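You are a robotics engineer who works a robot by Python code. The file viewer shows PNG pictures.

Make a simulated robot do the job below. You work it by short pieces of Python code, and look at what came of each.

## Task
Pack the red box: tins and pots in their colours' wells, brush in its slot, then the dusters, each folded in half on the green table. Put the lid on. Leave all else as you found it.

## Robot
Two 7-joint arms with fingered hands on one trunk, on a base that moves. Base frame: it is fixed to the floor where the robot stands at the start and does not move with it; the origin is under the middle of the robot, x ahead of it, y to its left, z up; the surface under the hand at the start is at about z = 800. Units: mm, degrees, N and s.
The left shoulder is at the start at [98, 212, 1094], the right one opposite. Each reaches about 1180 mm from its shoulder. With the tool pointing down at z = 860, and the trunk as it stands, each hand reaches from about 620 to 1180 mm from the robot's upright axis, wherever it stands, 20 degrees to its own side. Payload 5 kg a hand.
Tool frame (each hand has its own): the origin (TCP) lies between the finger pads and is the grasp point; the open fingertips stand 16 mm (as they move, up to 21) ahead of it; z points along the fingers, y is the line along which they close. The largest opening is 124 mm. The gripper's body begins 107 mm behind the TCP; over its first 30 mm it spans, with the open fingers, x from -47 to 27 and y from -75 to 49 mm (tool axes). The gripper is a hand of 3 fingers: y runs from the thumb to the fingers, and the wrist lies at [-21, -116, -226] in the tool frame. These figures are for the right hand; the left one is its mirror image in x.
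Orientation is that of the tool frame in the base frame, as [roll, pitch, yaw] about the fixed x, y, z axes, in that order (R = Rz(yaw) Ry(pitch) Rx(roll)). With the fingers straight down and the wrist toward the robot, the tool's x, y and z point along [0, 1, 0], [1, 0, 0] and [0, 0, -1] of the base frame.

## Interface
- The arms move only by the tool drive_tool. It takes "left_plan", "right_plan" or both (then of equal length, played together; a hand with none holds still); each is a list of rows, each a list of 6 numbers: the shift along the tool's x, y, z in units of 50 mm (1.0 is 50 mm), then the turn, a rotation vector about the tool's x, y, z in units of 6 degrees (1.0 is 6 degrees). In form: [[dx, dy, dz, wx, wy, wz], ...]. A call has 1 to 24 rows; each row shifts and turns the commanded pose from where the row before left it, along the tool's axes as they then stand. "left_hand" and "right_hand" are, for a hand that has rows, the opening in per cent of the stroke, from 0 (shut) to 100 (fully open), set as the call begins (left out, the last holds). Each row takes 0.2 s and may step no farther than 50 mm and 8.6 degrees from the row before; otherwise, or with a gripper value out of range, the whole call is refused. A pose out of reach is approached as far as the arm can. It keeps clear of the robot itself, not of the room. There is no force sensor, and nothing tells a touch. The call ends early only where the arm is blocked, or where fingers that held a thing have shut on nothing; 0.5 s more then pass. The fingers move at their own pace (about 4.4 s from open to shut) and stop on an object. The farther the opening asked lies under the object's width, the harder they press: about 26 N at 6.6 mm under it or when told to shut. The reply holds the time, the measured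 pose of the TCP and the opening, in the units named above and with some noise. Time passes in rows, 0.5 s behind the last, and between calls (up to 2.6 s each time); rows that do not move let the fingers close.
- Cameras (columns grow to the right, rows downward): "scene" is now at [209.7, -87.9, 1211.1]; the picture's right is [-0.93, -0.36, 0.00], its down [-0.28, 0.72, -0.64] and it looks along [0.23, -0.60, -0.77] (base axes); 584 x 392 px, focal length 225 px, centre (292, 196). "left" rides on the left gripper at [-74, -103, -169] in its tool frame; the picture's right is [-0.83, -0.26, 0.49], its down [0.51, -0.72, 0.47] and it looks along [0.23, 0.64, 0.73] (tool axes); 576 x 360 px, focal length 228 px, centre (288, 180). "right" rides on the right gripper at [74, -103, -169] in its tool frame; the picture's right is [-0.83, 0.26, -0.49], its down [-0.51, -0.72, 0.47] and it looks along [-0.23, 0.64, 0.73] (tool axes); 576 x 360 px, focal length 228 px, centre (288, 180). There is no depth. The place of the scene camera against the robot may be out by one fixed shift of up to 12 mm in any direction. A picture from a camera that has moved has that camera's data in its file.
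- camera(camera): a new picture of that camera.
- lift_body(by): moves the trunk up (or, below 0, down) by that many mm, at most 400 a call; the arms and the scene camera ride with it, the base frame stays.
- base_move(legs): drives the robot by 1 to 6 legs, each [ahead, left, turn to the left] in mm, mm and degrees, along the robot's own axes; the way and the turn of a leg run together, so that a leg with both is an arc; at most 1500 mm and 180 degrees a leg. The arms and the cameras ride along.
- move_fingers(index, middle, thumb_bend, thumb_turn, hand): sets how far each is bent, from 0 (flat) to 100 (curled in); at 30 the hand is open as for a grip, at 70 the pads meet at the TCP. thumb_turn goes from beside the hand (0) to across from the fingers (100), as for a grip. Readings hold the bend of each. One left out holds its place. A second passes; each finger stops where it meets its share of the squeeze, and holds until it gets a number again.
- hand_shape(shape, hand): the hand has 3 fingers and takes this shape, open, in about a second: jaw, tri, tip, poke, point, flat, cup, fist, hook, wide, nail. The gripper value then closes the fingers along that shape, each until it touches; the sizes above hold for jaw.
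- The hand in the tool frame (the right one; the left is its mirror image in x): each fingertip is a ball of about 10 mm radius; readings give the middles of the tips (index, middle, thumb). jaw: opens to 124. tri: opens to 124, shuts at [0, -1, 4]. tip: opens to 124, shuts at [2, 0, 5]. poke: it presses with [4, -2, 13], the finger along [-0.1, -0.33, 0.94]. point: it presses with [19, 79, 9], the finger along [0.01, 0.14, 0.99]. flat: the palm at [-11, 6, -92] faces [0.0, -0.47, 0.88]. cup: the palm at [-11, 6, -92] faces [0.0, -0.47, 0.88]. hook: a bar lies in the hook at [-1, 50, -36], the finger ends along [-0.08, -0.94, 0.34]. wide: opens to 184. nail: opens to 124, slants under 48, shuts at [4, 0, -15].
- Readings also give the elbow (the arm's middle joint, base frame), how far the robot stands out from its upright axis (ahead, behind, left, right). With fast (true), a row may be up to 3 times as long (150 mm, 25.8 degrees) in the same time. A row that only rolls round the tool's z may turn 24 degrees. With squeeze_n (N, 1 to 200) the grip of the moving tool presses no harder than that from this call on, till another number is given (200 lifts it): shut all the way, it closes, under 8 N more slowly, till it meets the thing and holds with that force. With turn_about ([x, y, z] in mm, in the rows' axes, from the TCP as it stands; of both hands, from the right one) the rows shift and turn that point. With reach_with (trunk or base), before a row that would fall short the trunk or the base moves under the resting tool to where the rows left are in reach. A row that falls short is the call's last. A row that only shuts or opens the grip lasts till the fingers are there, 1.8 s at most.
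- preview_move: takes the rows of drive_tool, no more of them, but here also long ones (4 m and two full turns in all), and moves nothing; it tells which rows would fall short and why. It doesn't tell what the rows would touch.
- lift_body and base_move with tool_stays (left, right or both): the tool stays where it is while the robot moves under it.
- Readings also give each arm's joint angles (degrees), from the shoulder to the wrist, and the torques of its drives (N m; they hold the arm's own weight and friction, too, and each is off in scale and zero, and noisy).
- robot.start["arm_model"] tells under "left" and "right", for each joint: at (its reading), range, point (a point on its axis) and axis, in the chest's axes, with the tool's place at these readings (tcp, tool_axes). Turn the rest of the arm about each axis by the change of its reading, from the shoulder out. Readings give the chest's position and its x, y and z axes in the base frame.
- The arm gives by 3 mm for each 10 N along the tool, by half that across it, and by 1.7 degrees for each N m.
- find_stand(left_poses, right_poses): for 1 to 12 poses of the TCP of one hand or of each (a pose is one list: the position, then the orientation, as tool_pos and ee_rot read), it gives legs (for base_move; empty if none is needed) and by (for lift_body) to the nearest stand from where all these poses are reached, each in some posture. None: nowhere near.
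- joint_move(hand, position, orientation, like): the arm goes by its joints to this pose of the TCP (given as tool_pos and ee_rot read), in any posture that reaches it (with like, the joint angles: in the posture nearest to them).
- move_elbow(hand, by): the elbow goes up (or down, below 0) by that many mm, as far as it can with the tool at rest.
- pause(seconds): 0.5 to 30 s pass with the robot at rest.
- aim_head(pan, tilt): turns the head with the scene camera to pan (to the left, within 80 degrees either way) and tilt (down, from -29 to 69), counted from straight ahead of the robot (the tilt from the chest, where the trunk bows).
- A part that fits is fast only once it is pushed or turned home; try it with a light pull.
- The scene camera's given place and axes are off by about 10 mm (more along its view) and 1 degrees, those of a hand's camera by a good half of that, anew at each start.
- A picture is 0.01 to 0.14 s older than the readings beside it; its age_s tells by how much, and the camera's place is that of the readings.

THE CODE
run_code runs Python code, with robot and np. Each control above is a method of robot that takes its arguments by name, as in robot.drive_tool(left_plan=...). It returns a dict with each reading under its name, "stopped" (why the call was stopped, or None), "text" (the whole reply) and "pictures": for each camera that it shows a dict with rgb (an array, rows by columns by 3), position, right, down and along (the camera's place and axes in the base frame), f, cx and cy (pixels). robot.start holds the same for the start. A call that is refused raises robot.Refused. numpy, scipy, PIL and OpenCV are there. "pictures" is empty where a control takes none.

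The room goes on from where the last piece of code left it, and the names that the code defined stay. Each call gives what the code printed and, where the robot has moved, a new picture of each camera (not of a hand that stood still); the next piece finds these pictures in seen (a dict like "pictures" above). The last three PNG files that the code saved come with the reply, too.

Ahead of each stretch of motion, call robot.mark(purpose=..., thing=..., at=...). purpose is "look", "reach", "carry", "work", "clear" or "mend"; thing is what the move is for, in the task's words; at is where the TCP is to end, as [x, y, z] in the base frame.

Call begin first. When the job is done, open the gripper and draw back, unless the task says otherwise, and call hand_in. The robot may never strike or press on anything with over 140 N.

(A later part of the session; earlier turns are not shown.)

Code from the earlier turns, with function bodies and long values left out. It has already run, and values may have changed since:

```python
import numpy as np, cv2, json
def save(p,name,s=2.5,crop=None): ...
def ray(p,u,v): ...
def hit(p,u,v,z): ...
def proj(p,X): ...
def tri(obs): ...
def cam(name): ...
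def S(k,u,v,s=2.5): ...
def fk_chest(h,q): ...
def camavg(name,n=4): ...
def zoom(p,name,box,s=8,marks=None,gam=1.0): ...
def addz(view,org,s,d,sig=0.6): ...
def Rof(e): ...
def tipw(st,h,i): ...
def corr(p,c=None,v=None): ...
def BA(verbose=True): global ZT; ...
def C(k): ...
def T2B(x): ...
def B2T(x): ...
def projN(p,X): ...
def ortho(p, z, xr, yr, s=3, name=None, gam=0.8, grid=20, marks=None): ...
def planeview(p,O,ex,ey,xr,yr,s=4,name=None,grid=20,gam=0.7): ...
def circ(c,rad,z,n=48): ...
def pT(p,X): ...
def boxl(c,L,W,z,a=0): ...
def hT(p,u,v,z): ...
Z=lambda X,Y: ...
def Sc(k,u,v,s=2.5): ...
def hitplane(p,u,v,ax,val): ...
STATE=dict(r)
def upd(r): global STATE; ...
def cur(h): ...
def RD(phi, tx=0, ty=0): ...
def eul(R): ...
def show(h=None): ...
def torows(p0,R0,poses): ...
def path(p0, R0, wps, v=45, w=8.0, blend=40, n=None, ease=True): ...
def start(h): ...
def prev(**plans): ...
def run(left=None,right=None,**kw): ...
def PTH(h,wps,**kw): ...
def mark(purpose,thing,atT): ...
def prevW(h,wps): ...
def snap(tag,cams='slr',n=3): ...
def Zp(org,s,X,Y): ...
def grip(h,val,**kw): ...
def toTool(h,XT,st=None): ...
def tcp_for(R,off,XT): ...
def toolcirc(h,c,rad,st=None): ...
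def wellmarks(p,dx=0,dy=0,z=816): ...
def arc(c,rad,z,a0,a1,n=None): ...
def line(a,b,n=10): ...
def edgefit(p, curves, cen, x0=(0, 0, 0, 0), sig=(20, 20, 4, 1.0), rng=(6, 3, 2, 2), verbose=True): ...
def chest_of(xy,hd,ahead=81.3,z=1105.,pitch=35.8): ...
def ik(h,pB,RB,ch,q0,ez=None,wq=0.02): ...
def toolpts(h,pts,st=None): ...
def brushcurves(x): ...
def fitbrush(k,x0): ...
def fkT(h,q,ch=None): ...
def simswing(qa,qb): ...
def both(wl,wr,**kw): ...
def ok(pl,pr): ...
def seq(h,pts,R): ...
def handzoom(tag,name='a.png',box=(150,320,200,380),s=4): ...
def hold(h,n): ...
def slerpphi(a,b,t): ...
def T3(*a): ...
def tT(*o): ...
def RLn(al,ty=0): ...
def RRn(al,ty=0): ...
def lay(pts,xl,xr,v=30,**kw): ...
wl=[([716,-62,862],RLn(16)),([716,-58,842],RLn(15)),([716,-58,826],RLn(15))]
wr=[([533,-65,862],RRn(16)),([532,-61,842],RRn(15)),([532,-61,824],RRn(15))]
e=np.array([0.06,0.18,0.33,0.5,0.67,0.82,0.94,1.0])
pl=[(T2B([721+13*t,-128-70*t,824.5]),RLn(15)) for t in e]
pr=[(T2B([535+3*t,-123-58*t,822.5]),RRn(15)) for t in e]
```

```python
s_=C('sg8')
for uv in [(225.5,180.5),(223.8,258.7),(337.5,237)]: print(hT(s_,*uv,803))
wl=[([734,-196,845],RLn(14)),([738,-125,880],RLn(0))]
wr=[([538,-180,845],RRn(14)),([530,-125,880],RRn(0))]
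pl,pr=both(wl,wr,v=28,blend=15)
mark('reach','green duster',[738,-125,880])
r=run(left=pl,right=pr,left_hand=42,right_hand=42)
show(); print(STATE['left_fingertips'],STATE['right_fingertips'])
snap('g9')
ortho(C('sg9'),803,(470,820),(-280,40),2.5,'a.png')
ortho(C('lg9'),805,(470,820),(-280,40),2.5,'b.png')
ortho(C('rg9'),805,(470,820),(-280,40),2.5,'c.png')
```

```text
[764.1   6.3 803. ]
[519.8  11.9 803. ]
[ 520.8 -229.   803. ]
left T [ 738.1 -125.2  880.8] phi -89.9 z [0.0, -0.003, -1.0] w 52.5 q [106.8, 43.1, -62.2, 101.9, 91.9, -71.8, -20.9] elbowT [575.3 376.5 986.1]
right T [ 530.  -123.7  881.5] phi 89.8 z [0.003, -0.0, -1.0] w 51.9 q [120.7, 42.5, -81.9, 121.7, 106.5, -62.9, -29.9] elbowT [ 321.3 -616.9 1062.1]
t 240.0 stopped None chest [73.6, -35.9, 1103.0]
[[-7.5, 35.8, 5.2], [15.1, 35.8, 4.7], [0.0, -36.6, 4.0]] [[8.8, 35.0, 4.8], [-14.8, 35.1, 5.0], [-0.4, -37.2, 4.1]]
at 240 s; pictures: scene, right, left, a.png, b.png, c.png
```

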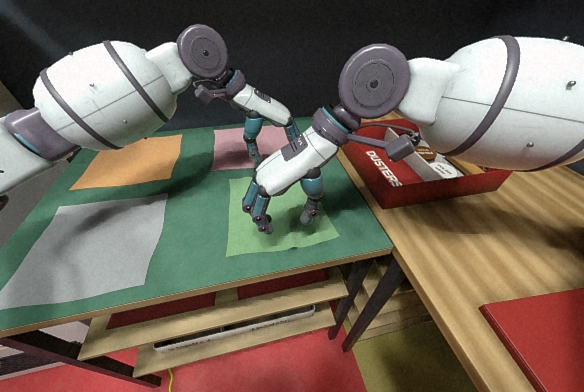

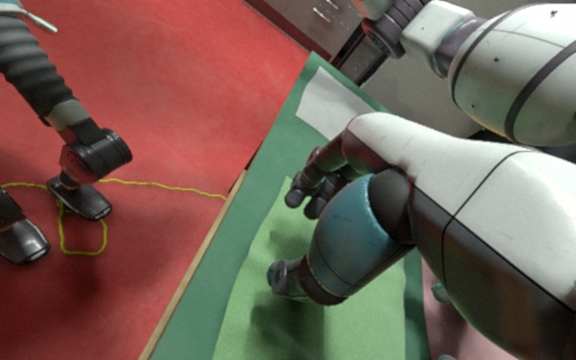

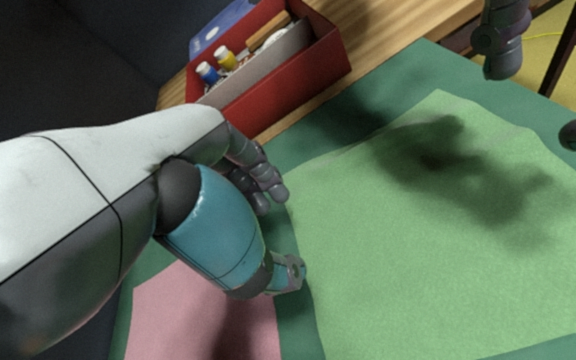

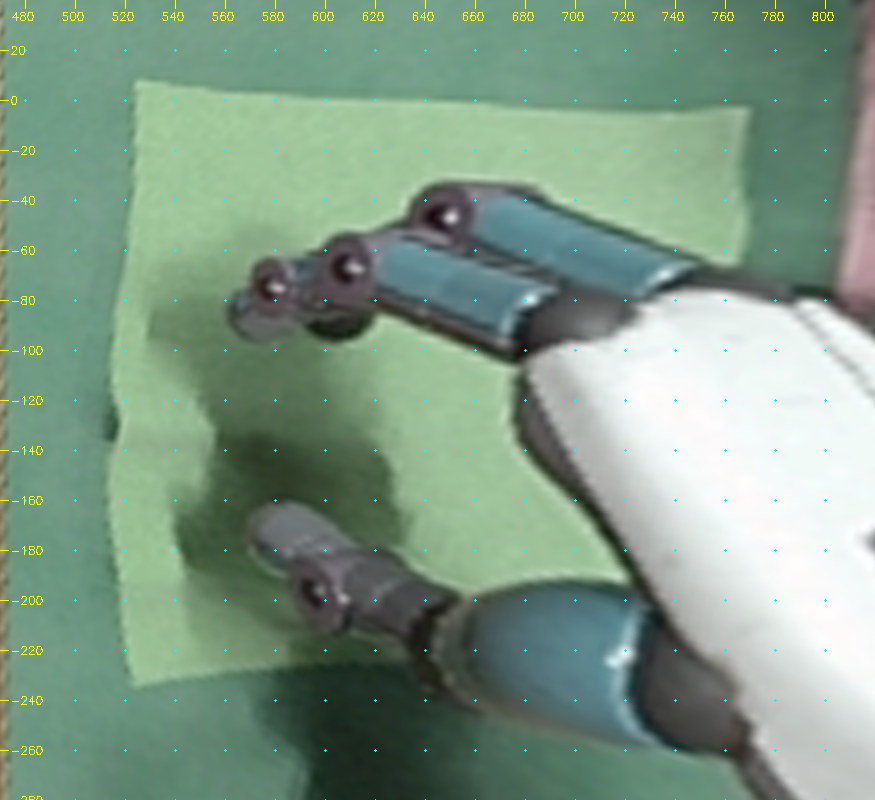

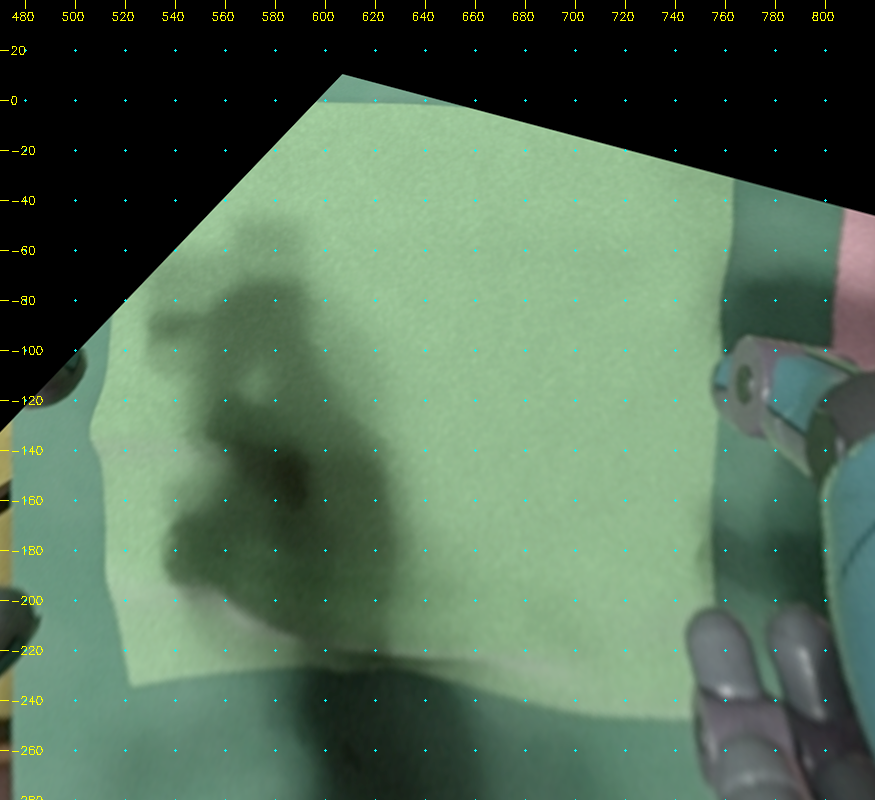

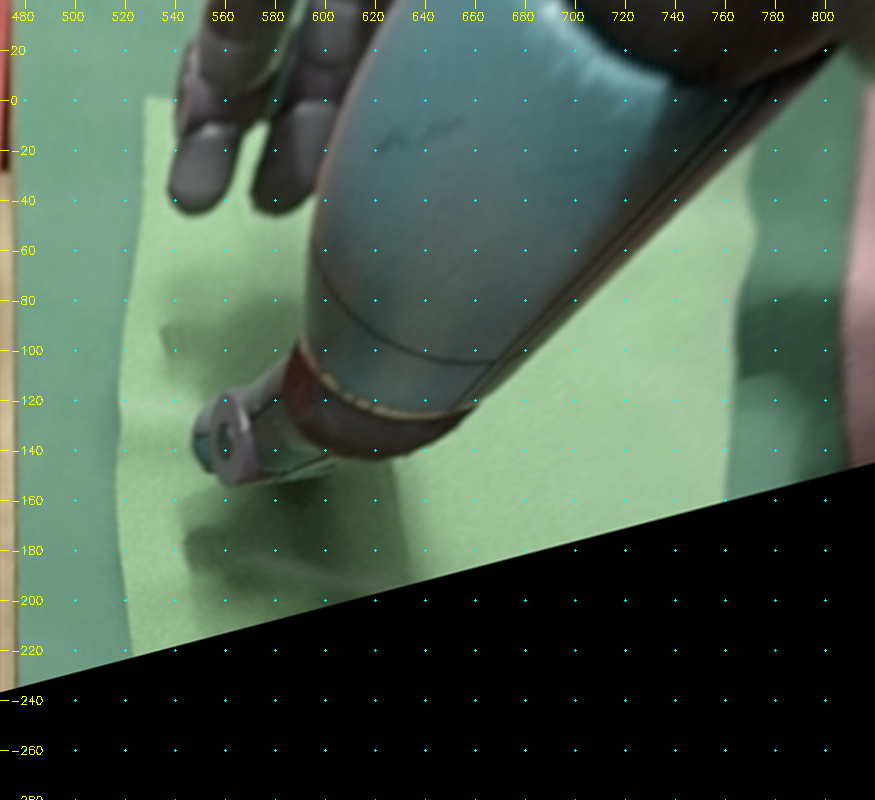

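```python
RL=RD(-90,tx=-0.7); RR=RD(90,tx=-0.7)
def pinch_rows(pL,pR,dy=18,zl=817.5,zr=815.3,RL_=None,RR_=None,n=10):
    RL_=RL if RL_ is None else RL_; RR_=RR if RR_ is None else RR_
    t=np.clip((np.arange(1,n+1))/(n-2),0,1)
    L=[(T2B([pL[0],pL[1]+dy*a,zl]),RL_) for a in t]; R_=[(T2B([pR[0],pR[1]+dy*a,zr]),RR_) for a in t]
    for d in (1,2,3,4):
        L.append((T2B([pL[0],pL[1]+dy,zl+d]),RL_)); R_.append((T2B([pR[0],pR[1]+dy,zr+d]),RR_))
    return L,R_
pL=[733,-131]; pR=[533,-127]
pl,pr=both([([*pL,840],RL),([*pL,817.5],RL)],[([*pR,840],RR),([*pR,815.3],RR)],v=20,blend=10)
mark('reach','green duster',[*pL,817.5])
r=run(left=pl,right=pr); show()
print(STATE['left_fingertips'],STATE['right_fingertips'])
L,R_=pinch_rows(pL,pR)
mark('work','green duster',[pL[0],pL[1]+18,821.5])
r=run(left=L,right=R_,left_hand=0,right_hand=0,squeeze_n=20)
show(); print(STATE['left_fingertips'],STATE['right_fingertips'])
snap('g10'); handzoom('g10','a.png',box=(120,360,160,576),s=2)
zoom(C('sg10'),'b.png',(180,130,380,290),5,gam=0.8)
```

```text
left T [ 732.9 -131.3  820.5] phi -89.9 z [0.002, -0.012, -1.0] w 52.8 q [102.1, 43.0, -63.5, 102.1, 88.6, -67.5, -22.3] elbowT [565.5 377.8 956. ]
right T [ 532.9 -126.4  818.8] phi 89.9 z [0.005, 0.005, -1.0] w 51.9 q [116.2, 42.8, -85.1, 120.8, 101.9, -59.5, -32.7] elbowT [ 315.1 -617.  1031.1]
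t 241.5 stopped None chest [72.7, -35.2, 1103.3]
[[-7.5, 35.8, 5.2], [15.1, 35.8, 4.7], [0.0, -36.6, 4.0]] [[8.8, 35.0, 4.8], [-14.8, 35.1, 5.0], [-0.9, -37.0, 3.6]]
left T [ 733.3 -114.2  822.1] phi -89.8 z [-0.002, -0.01, -1.0] w 4.1 q [101.6, 44.8, -62.7, 102.9, 89.6, -67.9, -23.3] elbowT [559.1 391.8 956.9]
right T [ 533.1 -109.7  820.8] phi 89.7 z [-0.002, 0.016, -1.0] w 0.9 q [116.0, 41.2, -84.7, 120.7, 101.3, -59.2, -30.8] elbowT [ 326.8 -608.7 1028.1]
t 245.5 stopped None chest [73.4, -35.8, 1102.9]
[[-9.0, 15.7, 3.3], [14.5, -2.7, 2.1], [-3.0, 0.3, -0.9]] [[4.9, -0.1, 4.4], [-15.3, -2.9, 2.7], [-1.4, -19.0, 2.4]]
at 246 s; pictures: scene, right, left, a.png, b.png
```

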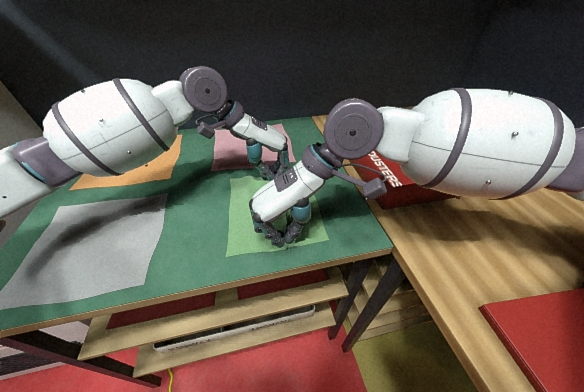

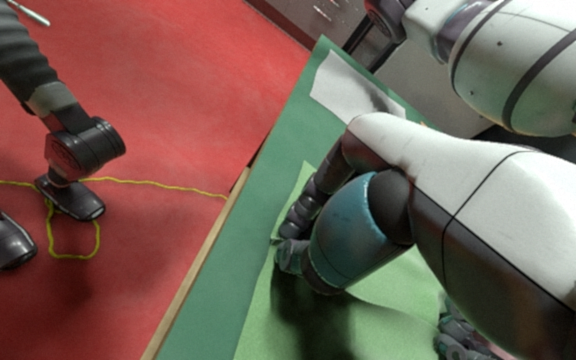

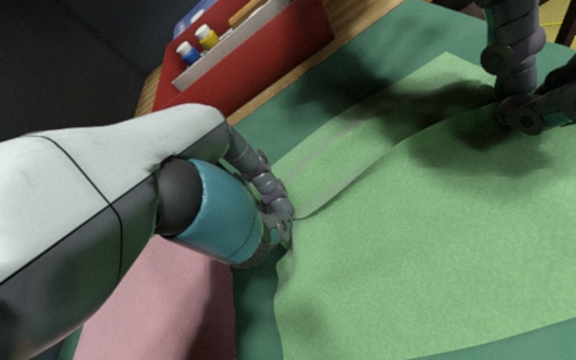

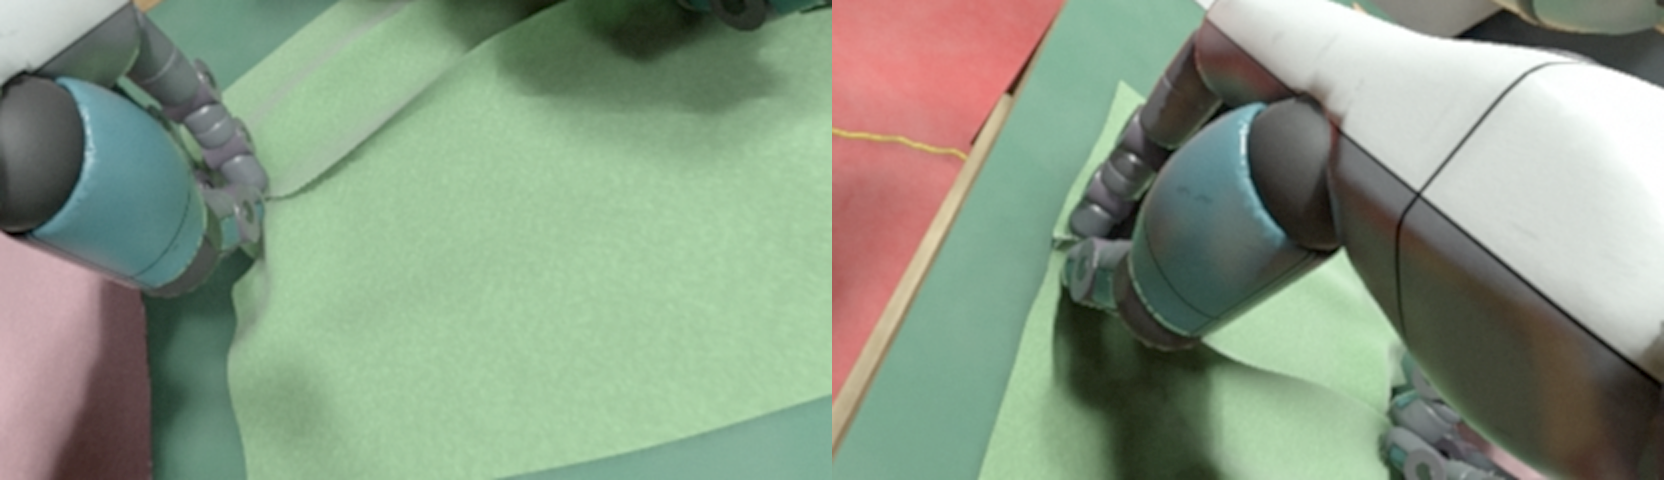

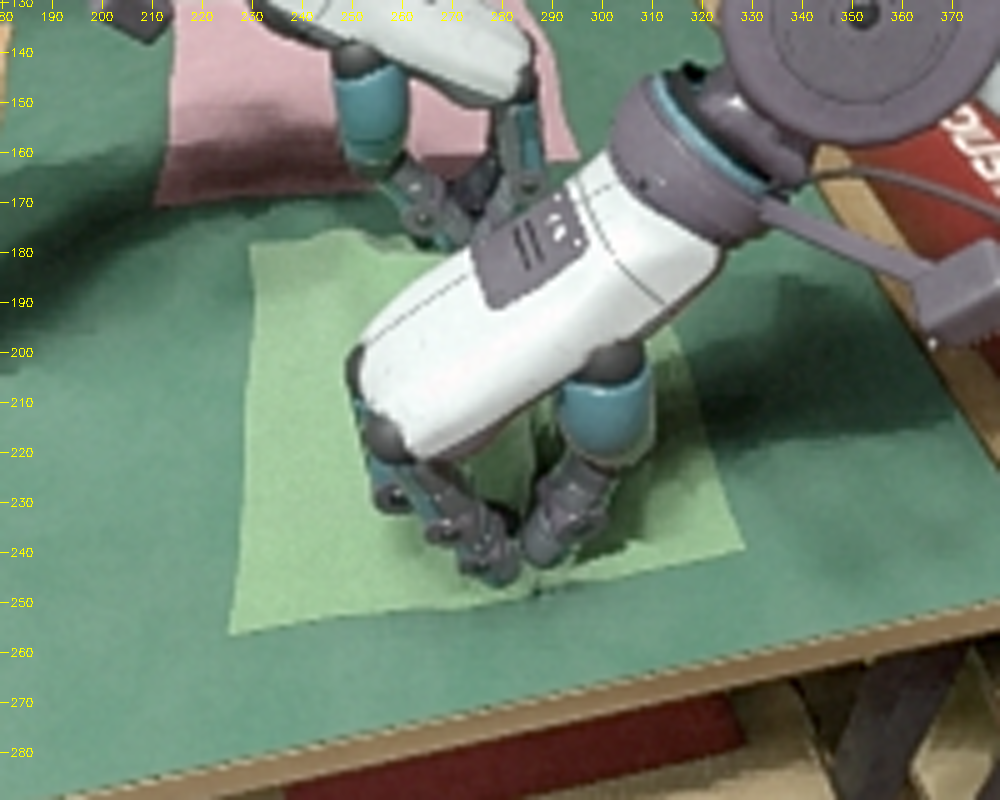

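```python
snap('g10',n=5)
zoom(C('lg10'),'a.png',(240,60,576,290),4,gam=0.7)
zoom(C('rg10'),'b.png',(250,200,470,360),6,gam=0.55)
ortho(C('sg10'),803,(470,820),(-280,40),2.5,'c.png')
```

```text
at 246 s; pictures: a.png, b.png, c.png
```

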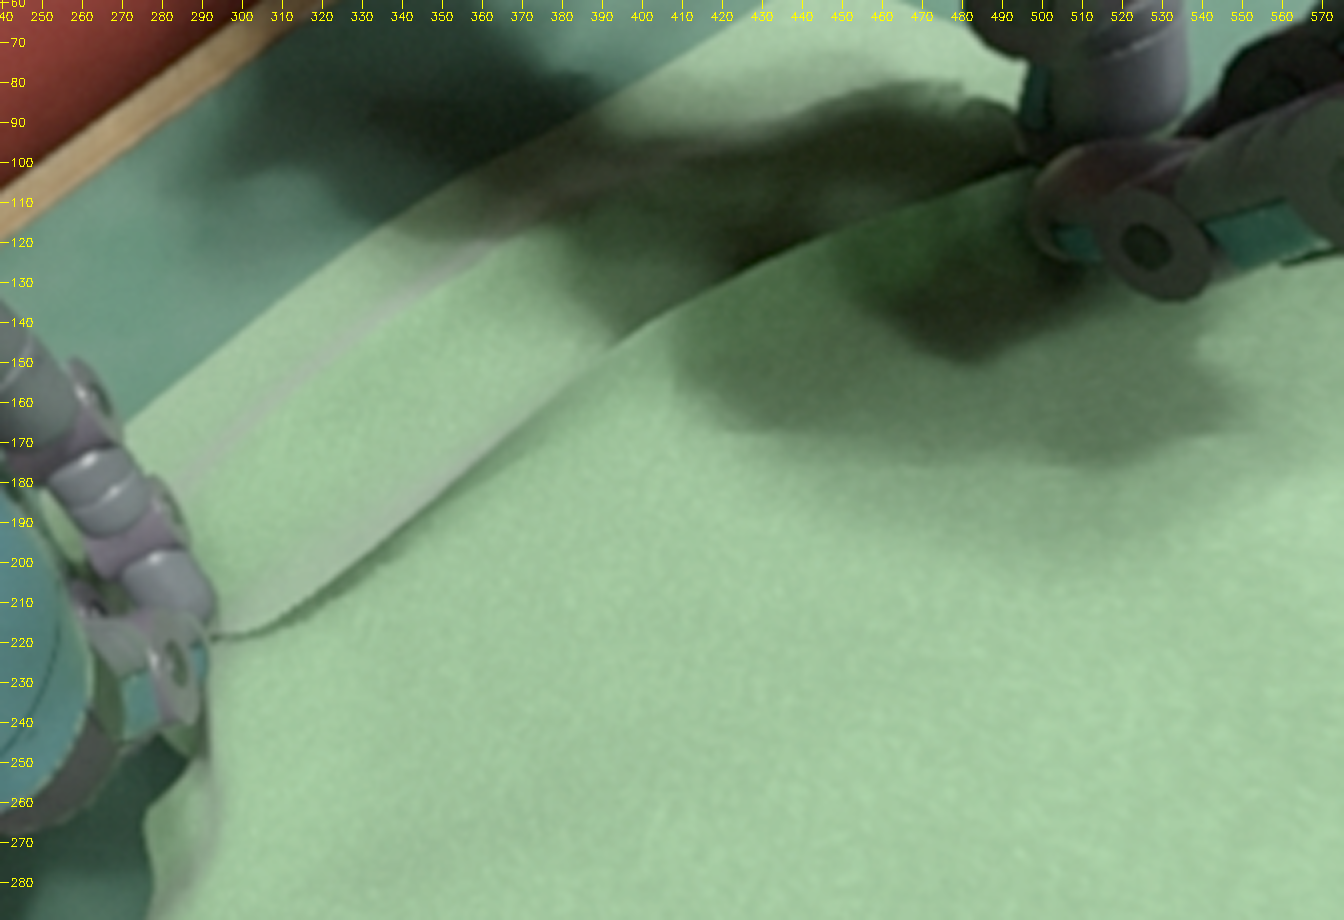

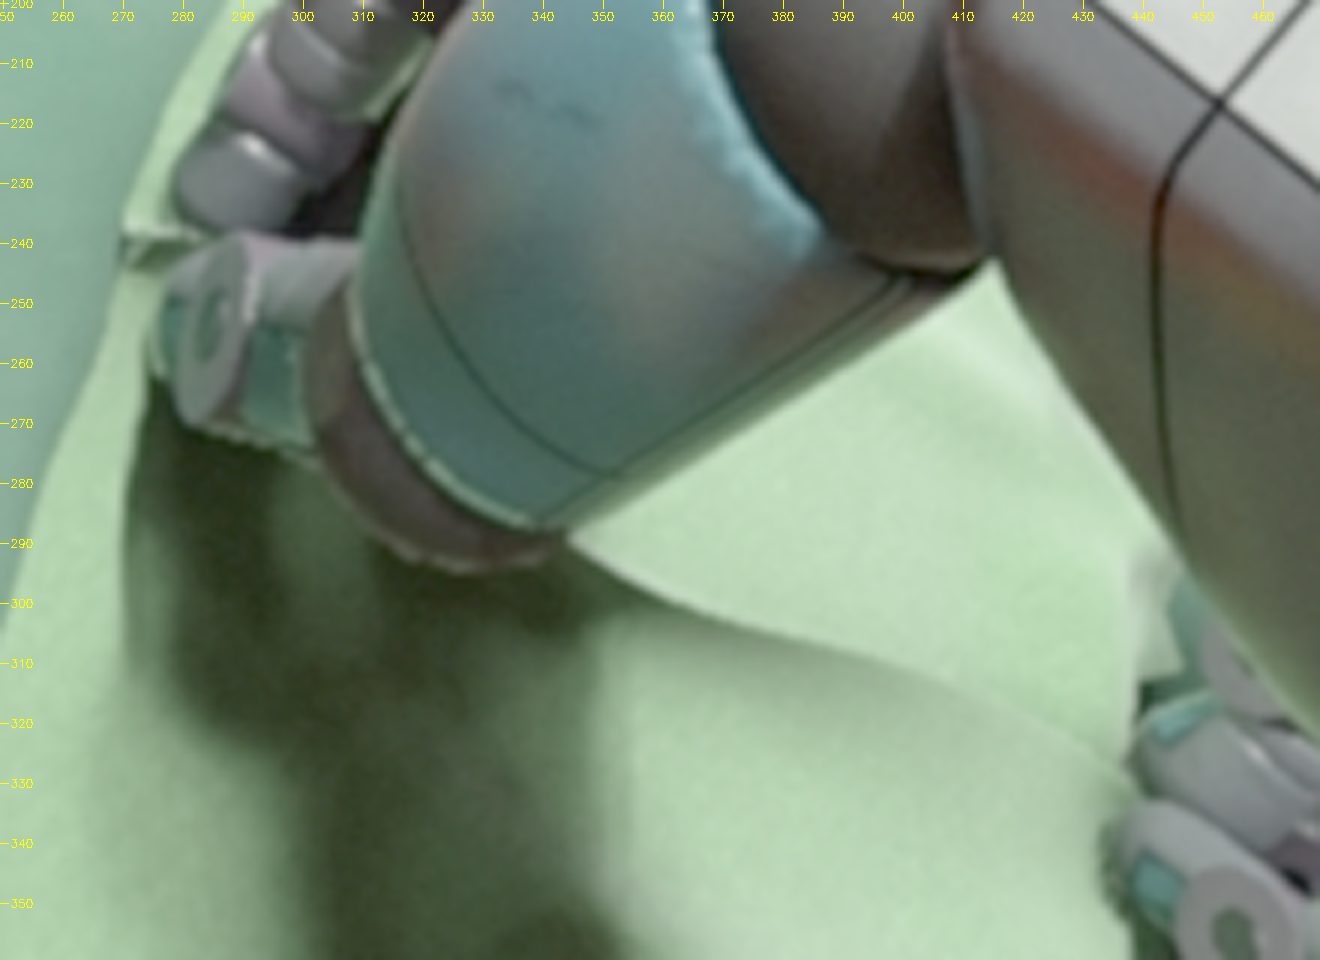

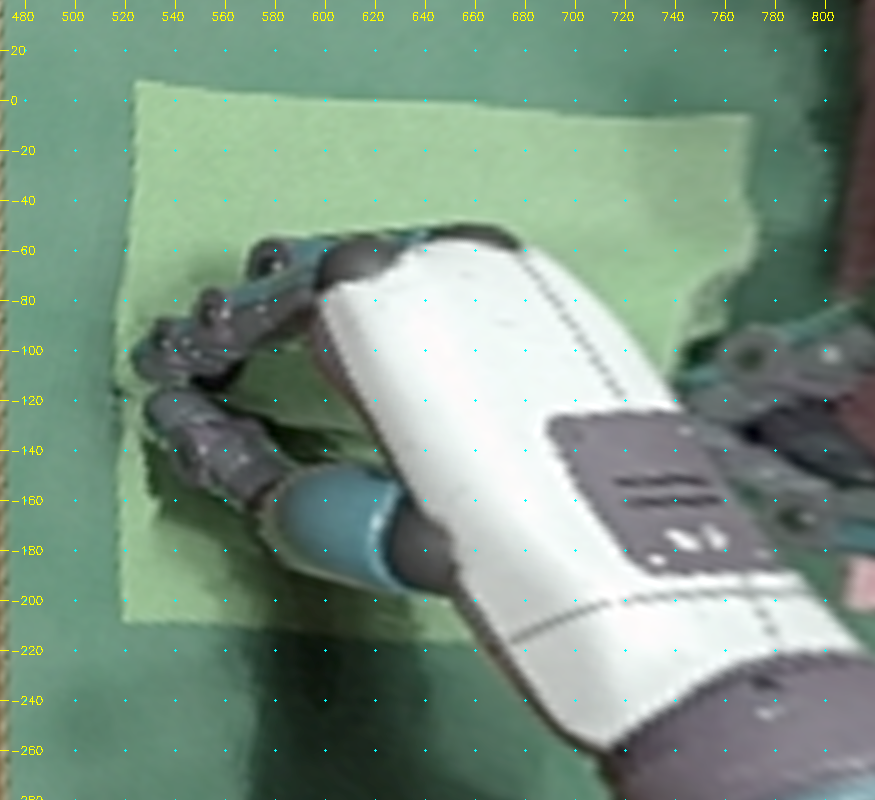

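```python
ortho(C('lg10'),805,(470,820),(-280,40),2.5,'a.png')
ortho(C('rg10'),805,(470,820),(-280,40),2.5,'b.png')
print(STATE['left_bend'],STATE['right_bend'])
```

```text
[68.0, 73.0, 72.0, 100.0] [71.0, 73.0, 63.0, 100.0]
at 246 s; pictures: a.png, b.png
```

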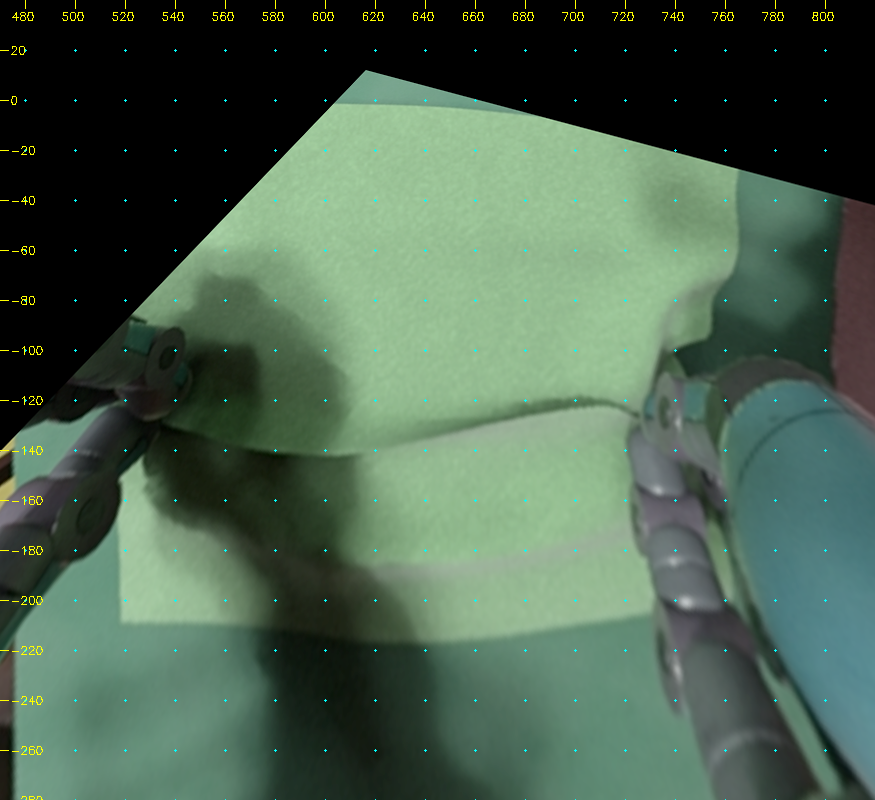

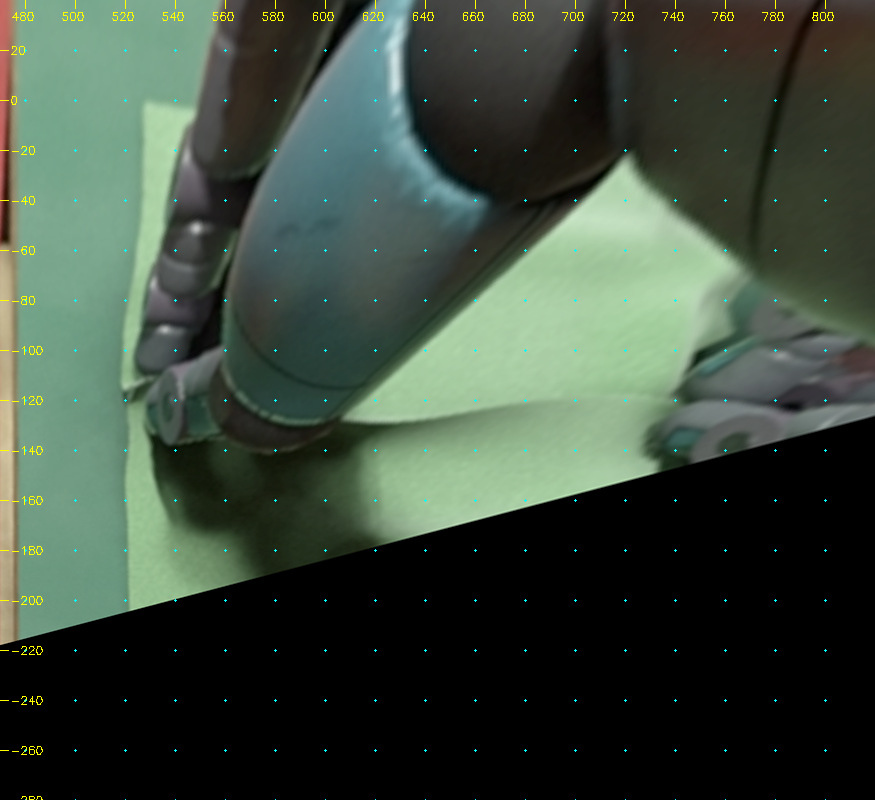

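```python
pl=seq('left',[[733,-113,z] for z in (825,831,840,850)],RL); pr=seq('right',[[533,-109,z] for z in (823,829,838,848)],RR)
mark('work','green duster',[733,-113,850])
r=run(left=pl,right=pr)
show(); print(STATE['left_fingertips'],STATE['right_fingertips'])
snap('g11'); handzoom('g11','a.png',box=(60,360,200,576),s=2)
zoom(C('sg11'),'b.png',(180,130,380,290),5,gam=0.8)
```

```text
left T [ 732.9 -113.8  850.5] phi -89.8 z [-0.002, -0.012, -1.0] w 2.9 q [104.2, 45.0, -62.7, 103.3, 91.3, -69.3, -22.2] elbowT [564.2 391.7 973.1]
right T [ 533.2 -109.3  849.4] phi 89.8 z [-0.002, 0.016, -1.0] w 0.9 q [118.4, 41.1, -83.7, 121.0, 103.8, -60.4, -30.0] elbowT [ 328.8 -608.4 1044.1]
t 247.1 stopped None chest [73.5, -35.7, 1102.6]
[[-7.9, 16.0, 3.0], [15.3, -5.5, 1.1], [-2.4, 2.9, -1.7]] [[4.9, -0.1, 4.4], [-15.3, -2.9, 2.7], [-1.4, -19.0, 2.4]]
at 247 s; pictures: scene, right, left, a.png, b.png
```

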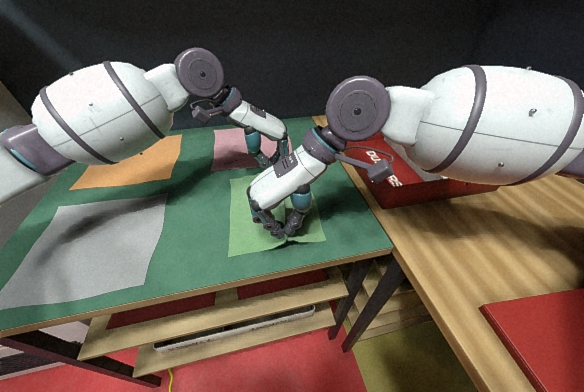

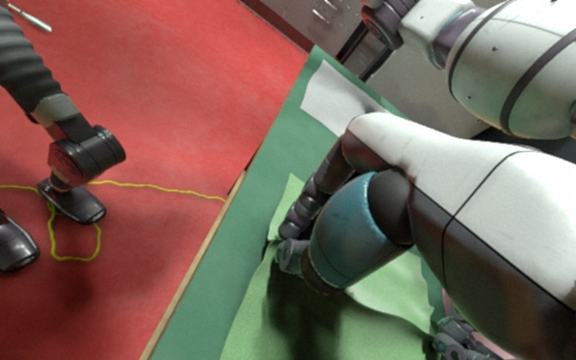

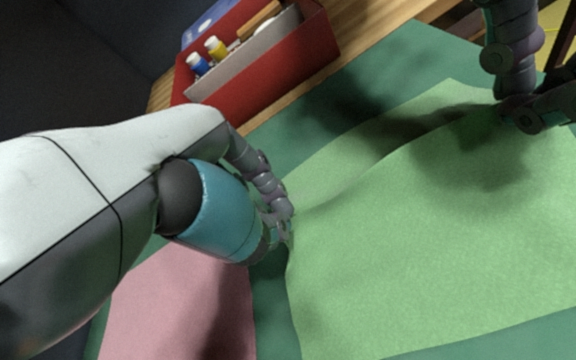

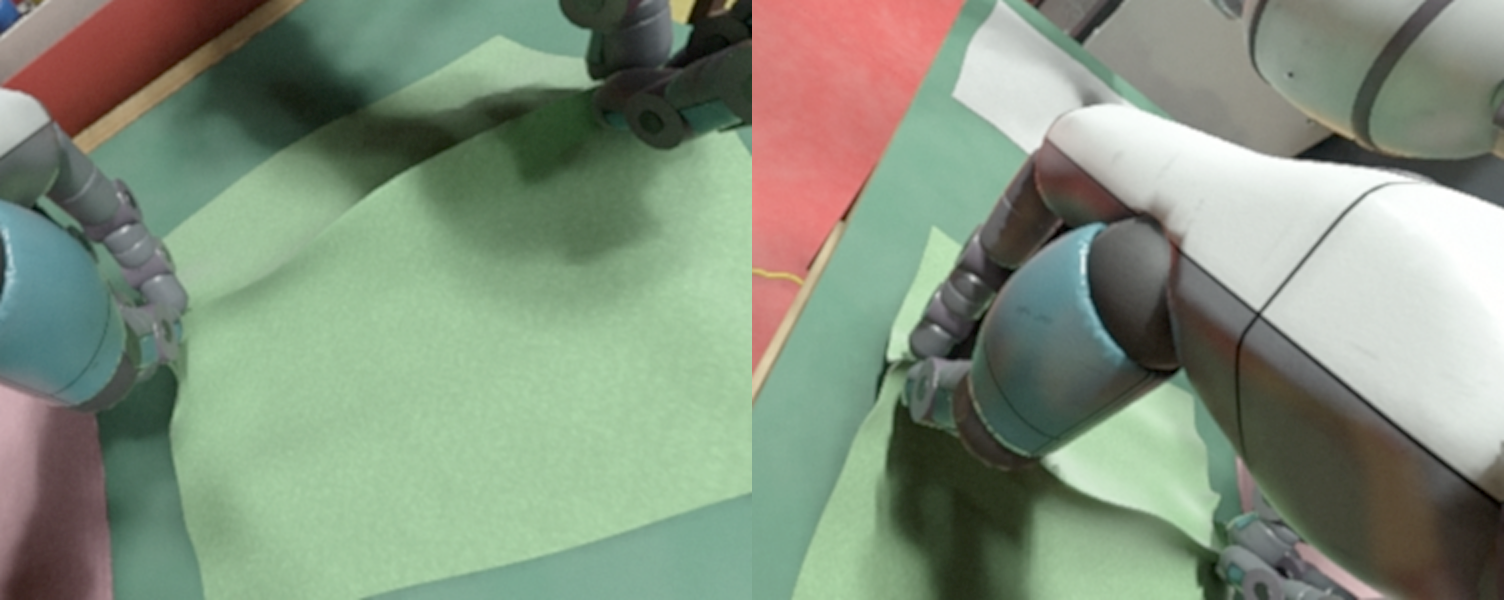

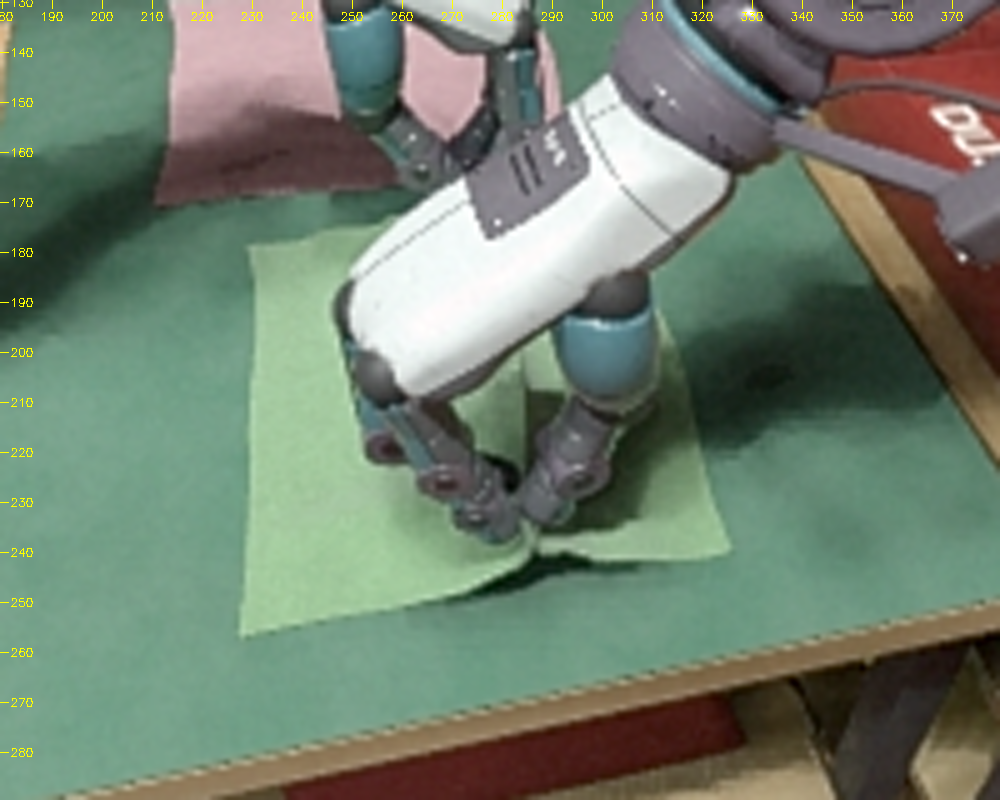

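```python
pts=[(-88,900,0),(-62,942,0),(-88,918,8),(-135,880,20),(-180,850,30),(-200,841,32)]
pl,pr=lay(pts,734,532,v=24,blend=25)
print(len(pl))
if ok(pl,pr):
    mark('work','green duster',[734,-200,841])
    r=run(left=pl,right=pr)
    show(); print(STATE['left_fingertips'],STATE['right_fingertips'])
    snap('g12'); handzoom('g12','a.png',box=(60,360,200,576),s=2)
    zoom(C('sg12'),'b.png',(200,130,400,290),5,gam=0.8)
```

```text
13
STOPPED stopped in row 7 (left hand): the held thing left the tool; the commanded pose is now the measured one
left T [734.2 -85.7 921.6] phi -89.9 z [0.002, 0.117, -0.993] w 0.0 q [111.8, 44.6, -62.5, 102.6, 93.6, -80.4, -19.2] elbowT [ 577.9  385.3 1018.9]
right T [532.4 -86.1 922.6] phi 89.8 z [0.002, 0.12, -0.993] w 0.9 q [120.4, 40.4, -78.2, 121.0, 110.4, -59.7, -28.9] elbowT [ 334.3 -606.4 1062.1]
t 249.3 stopped stopped in row 7 (left hand): the held thing left the tool; the commanded pose is now the measured one chest [73.7, -36.8, 1102.8]
[[-9.5, 8.5, 5.5], [14.5, 3.2, 4.2], [-0.2, -5.6, 3.2]] [[4.5, 0.6, 3.6], [-15.3, -2.9, 2.7], [-1.4, -19.0, 2.4]]
at 250 s; pictures: scene, right, left, a.png, b.png
```

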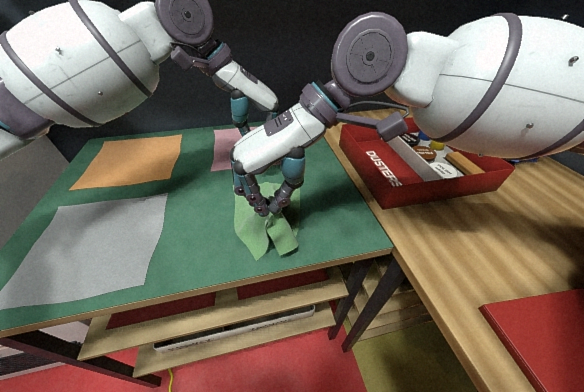

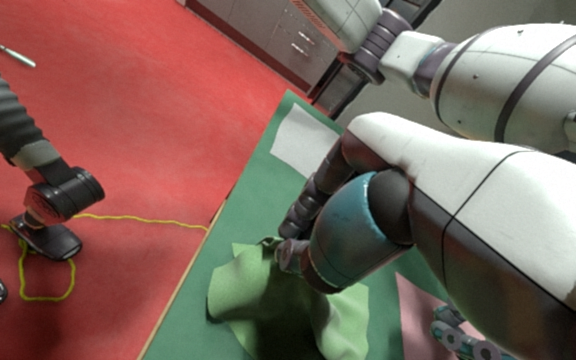

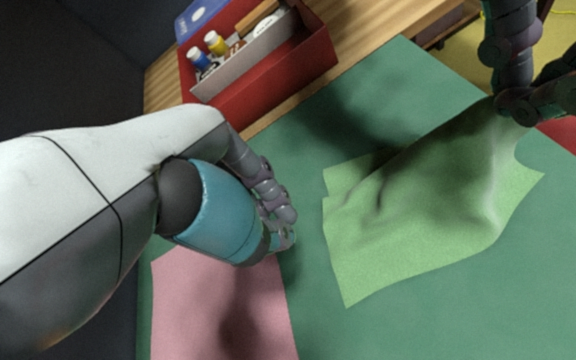

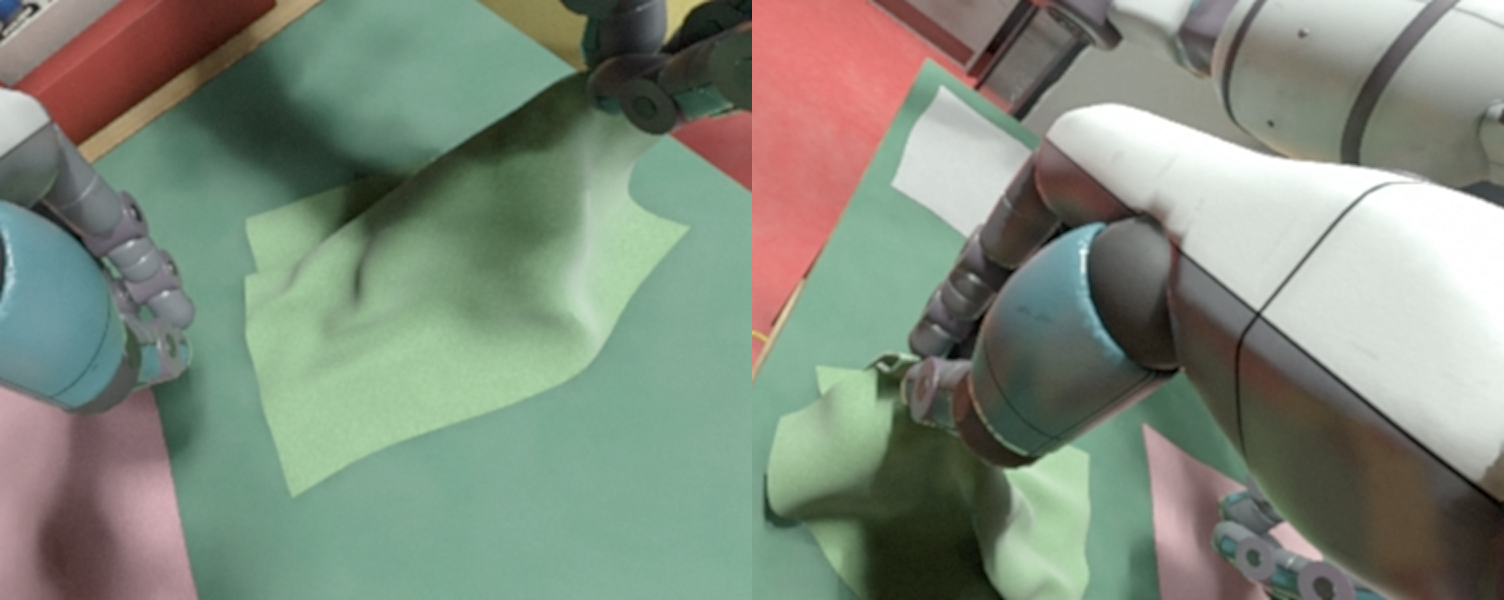

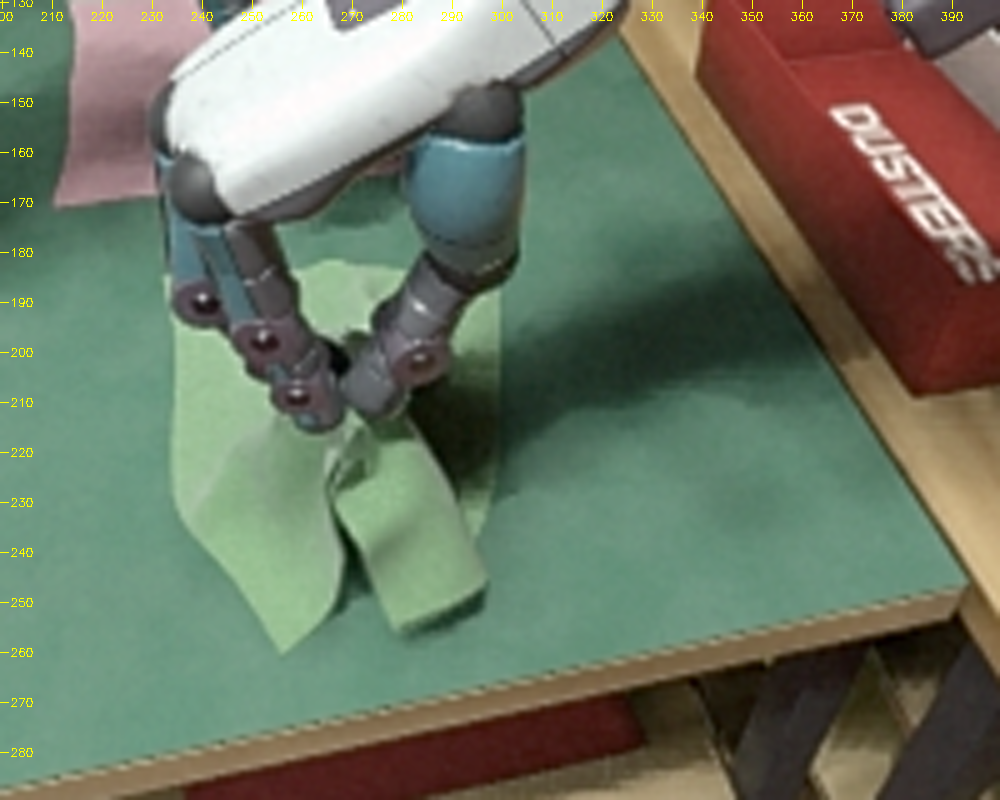

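```python
snap('g12',n=6)
ortho(C('lg12'),806,(560,800),(-220,20),4,'a.png',gam=1.2)
zoom(C('rg12'),'b.png',(195,225,400,360),6,gam=0.6)
zoom(C('lg12'),'c.png',(300,90,560,320),5,gam=1.0)
```

```text
at 250 s; pictures: a.png, b.png, c.png
```

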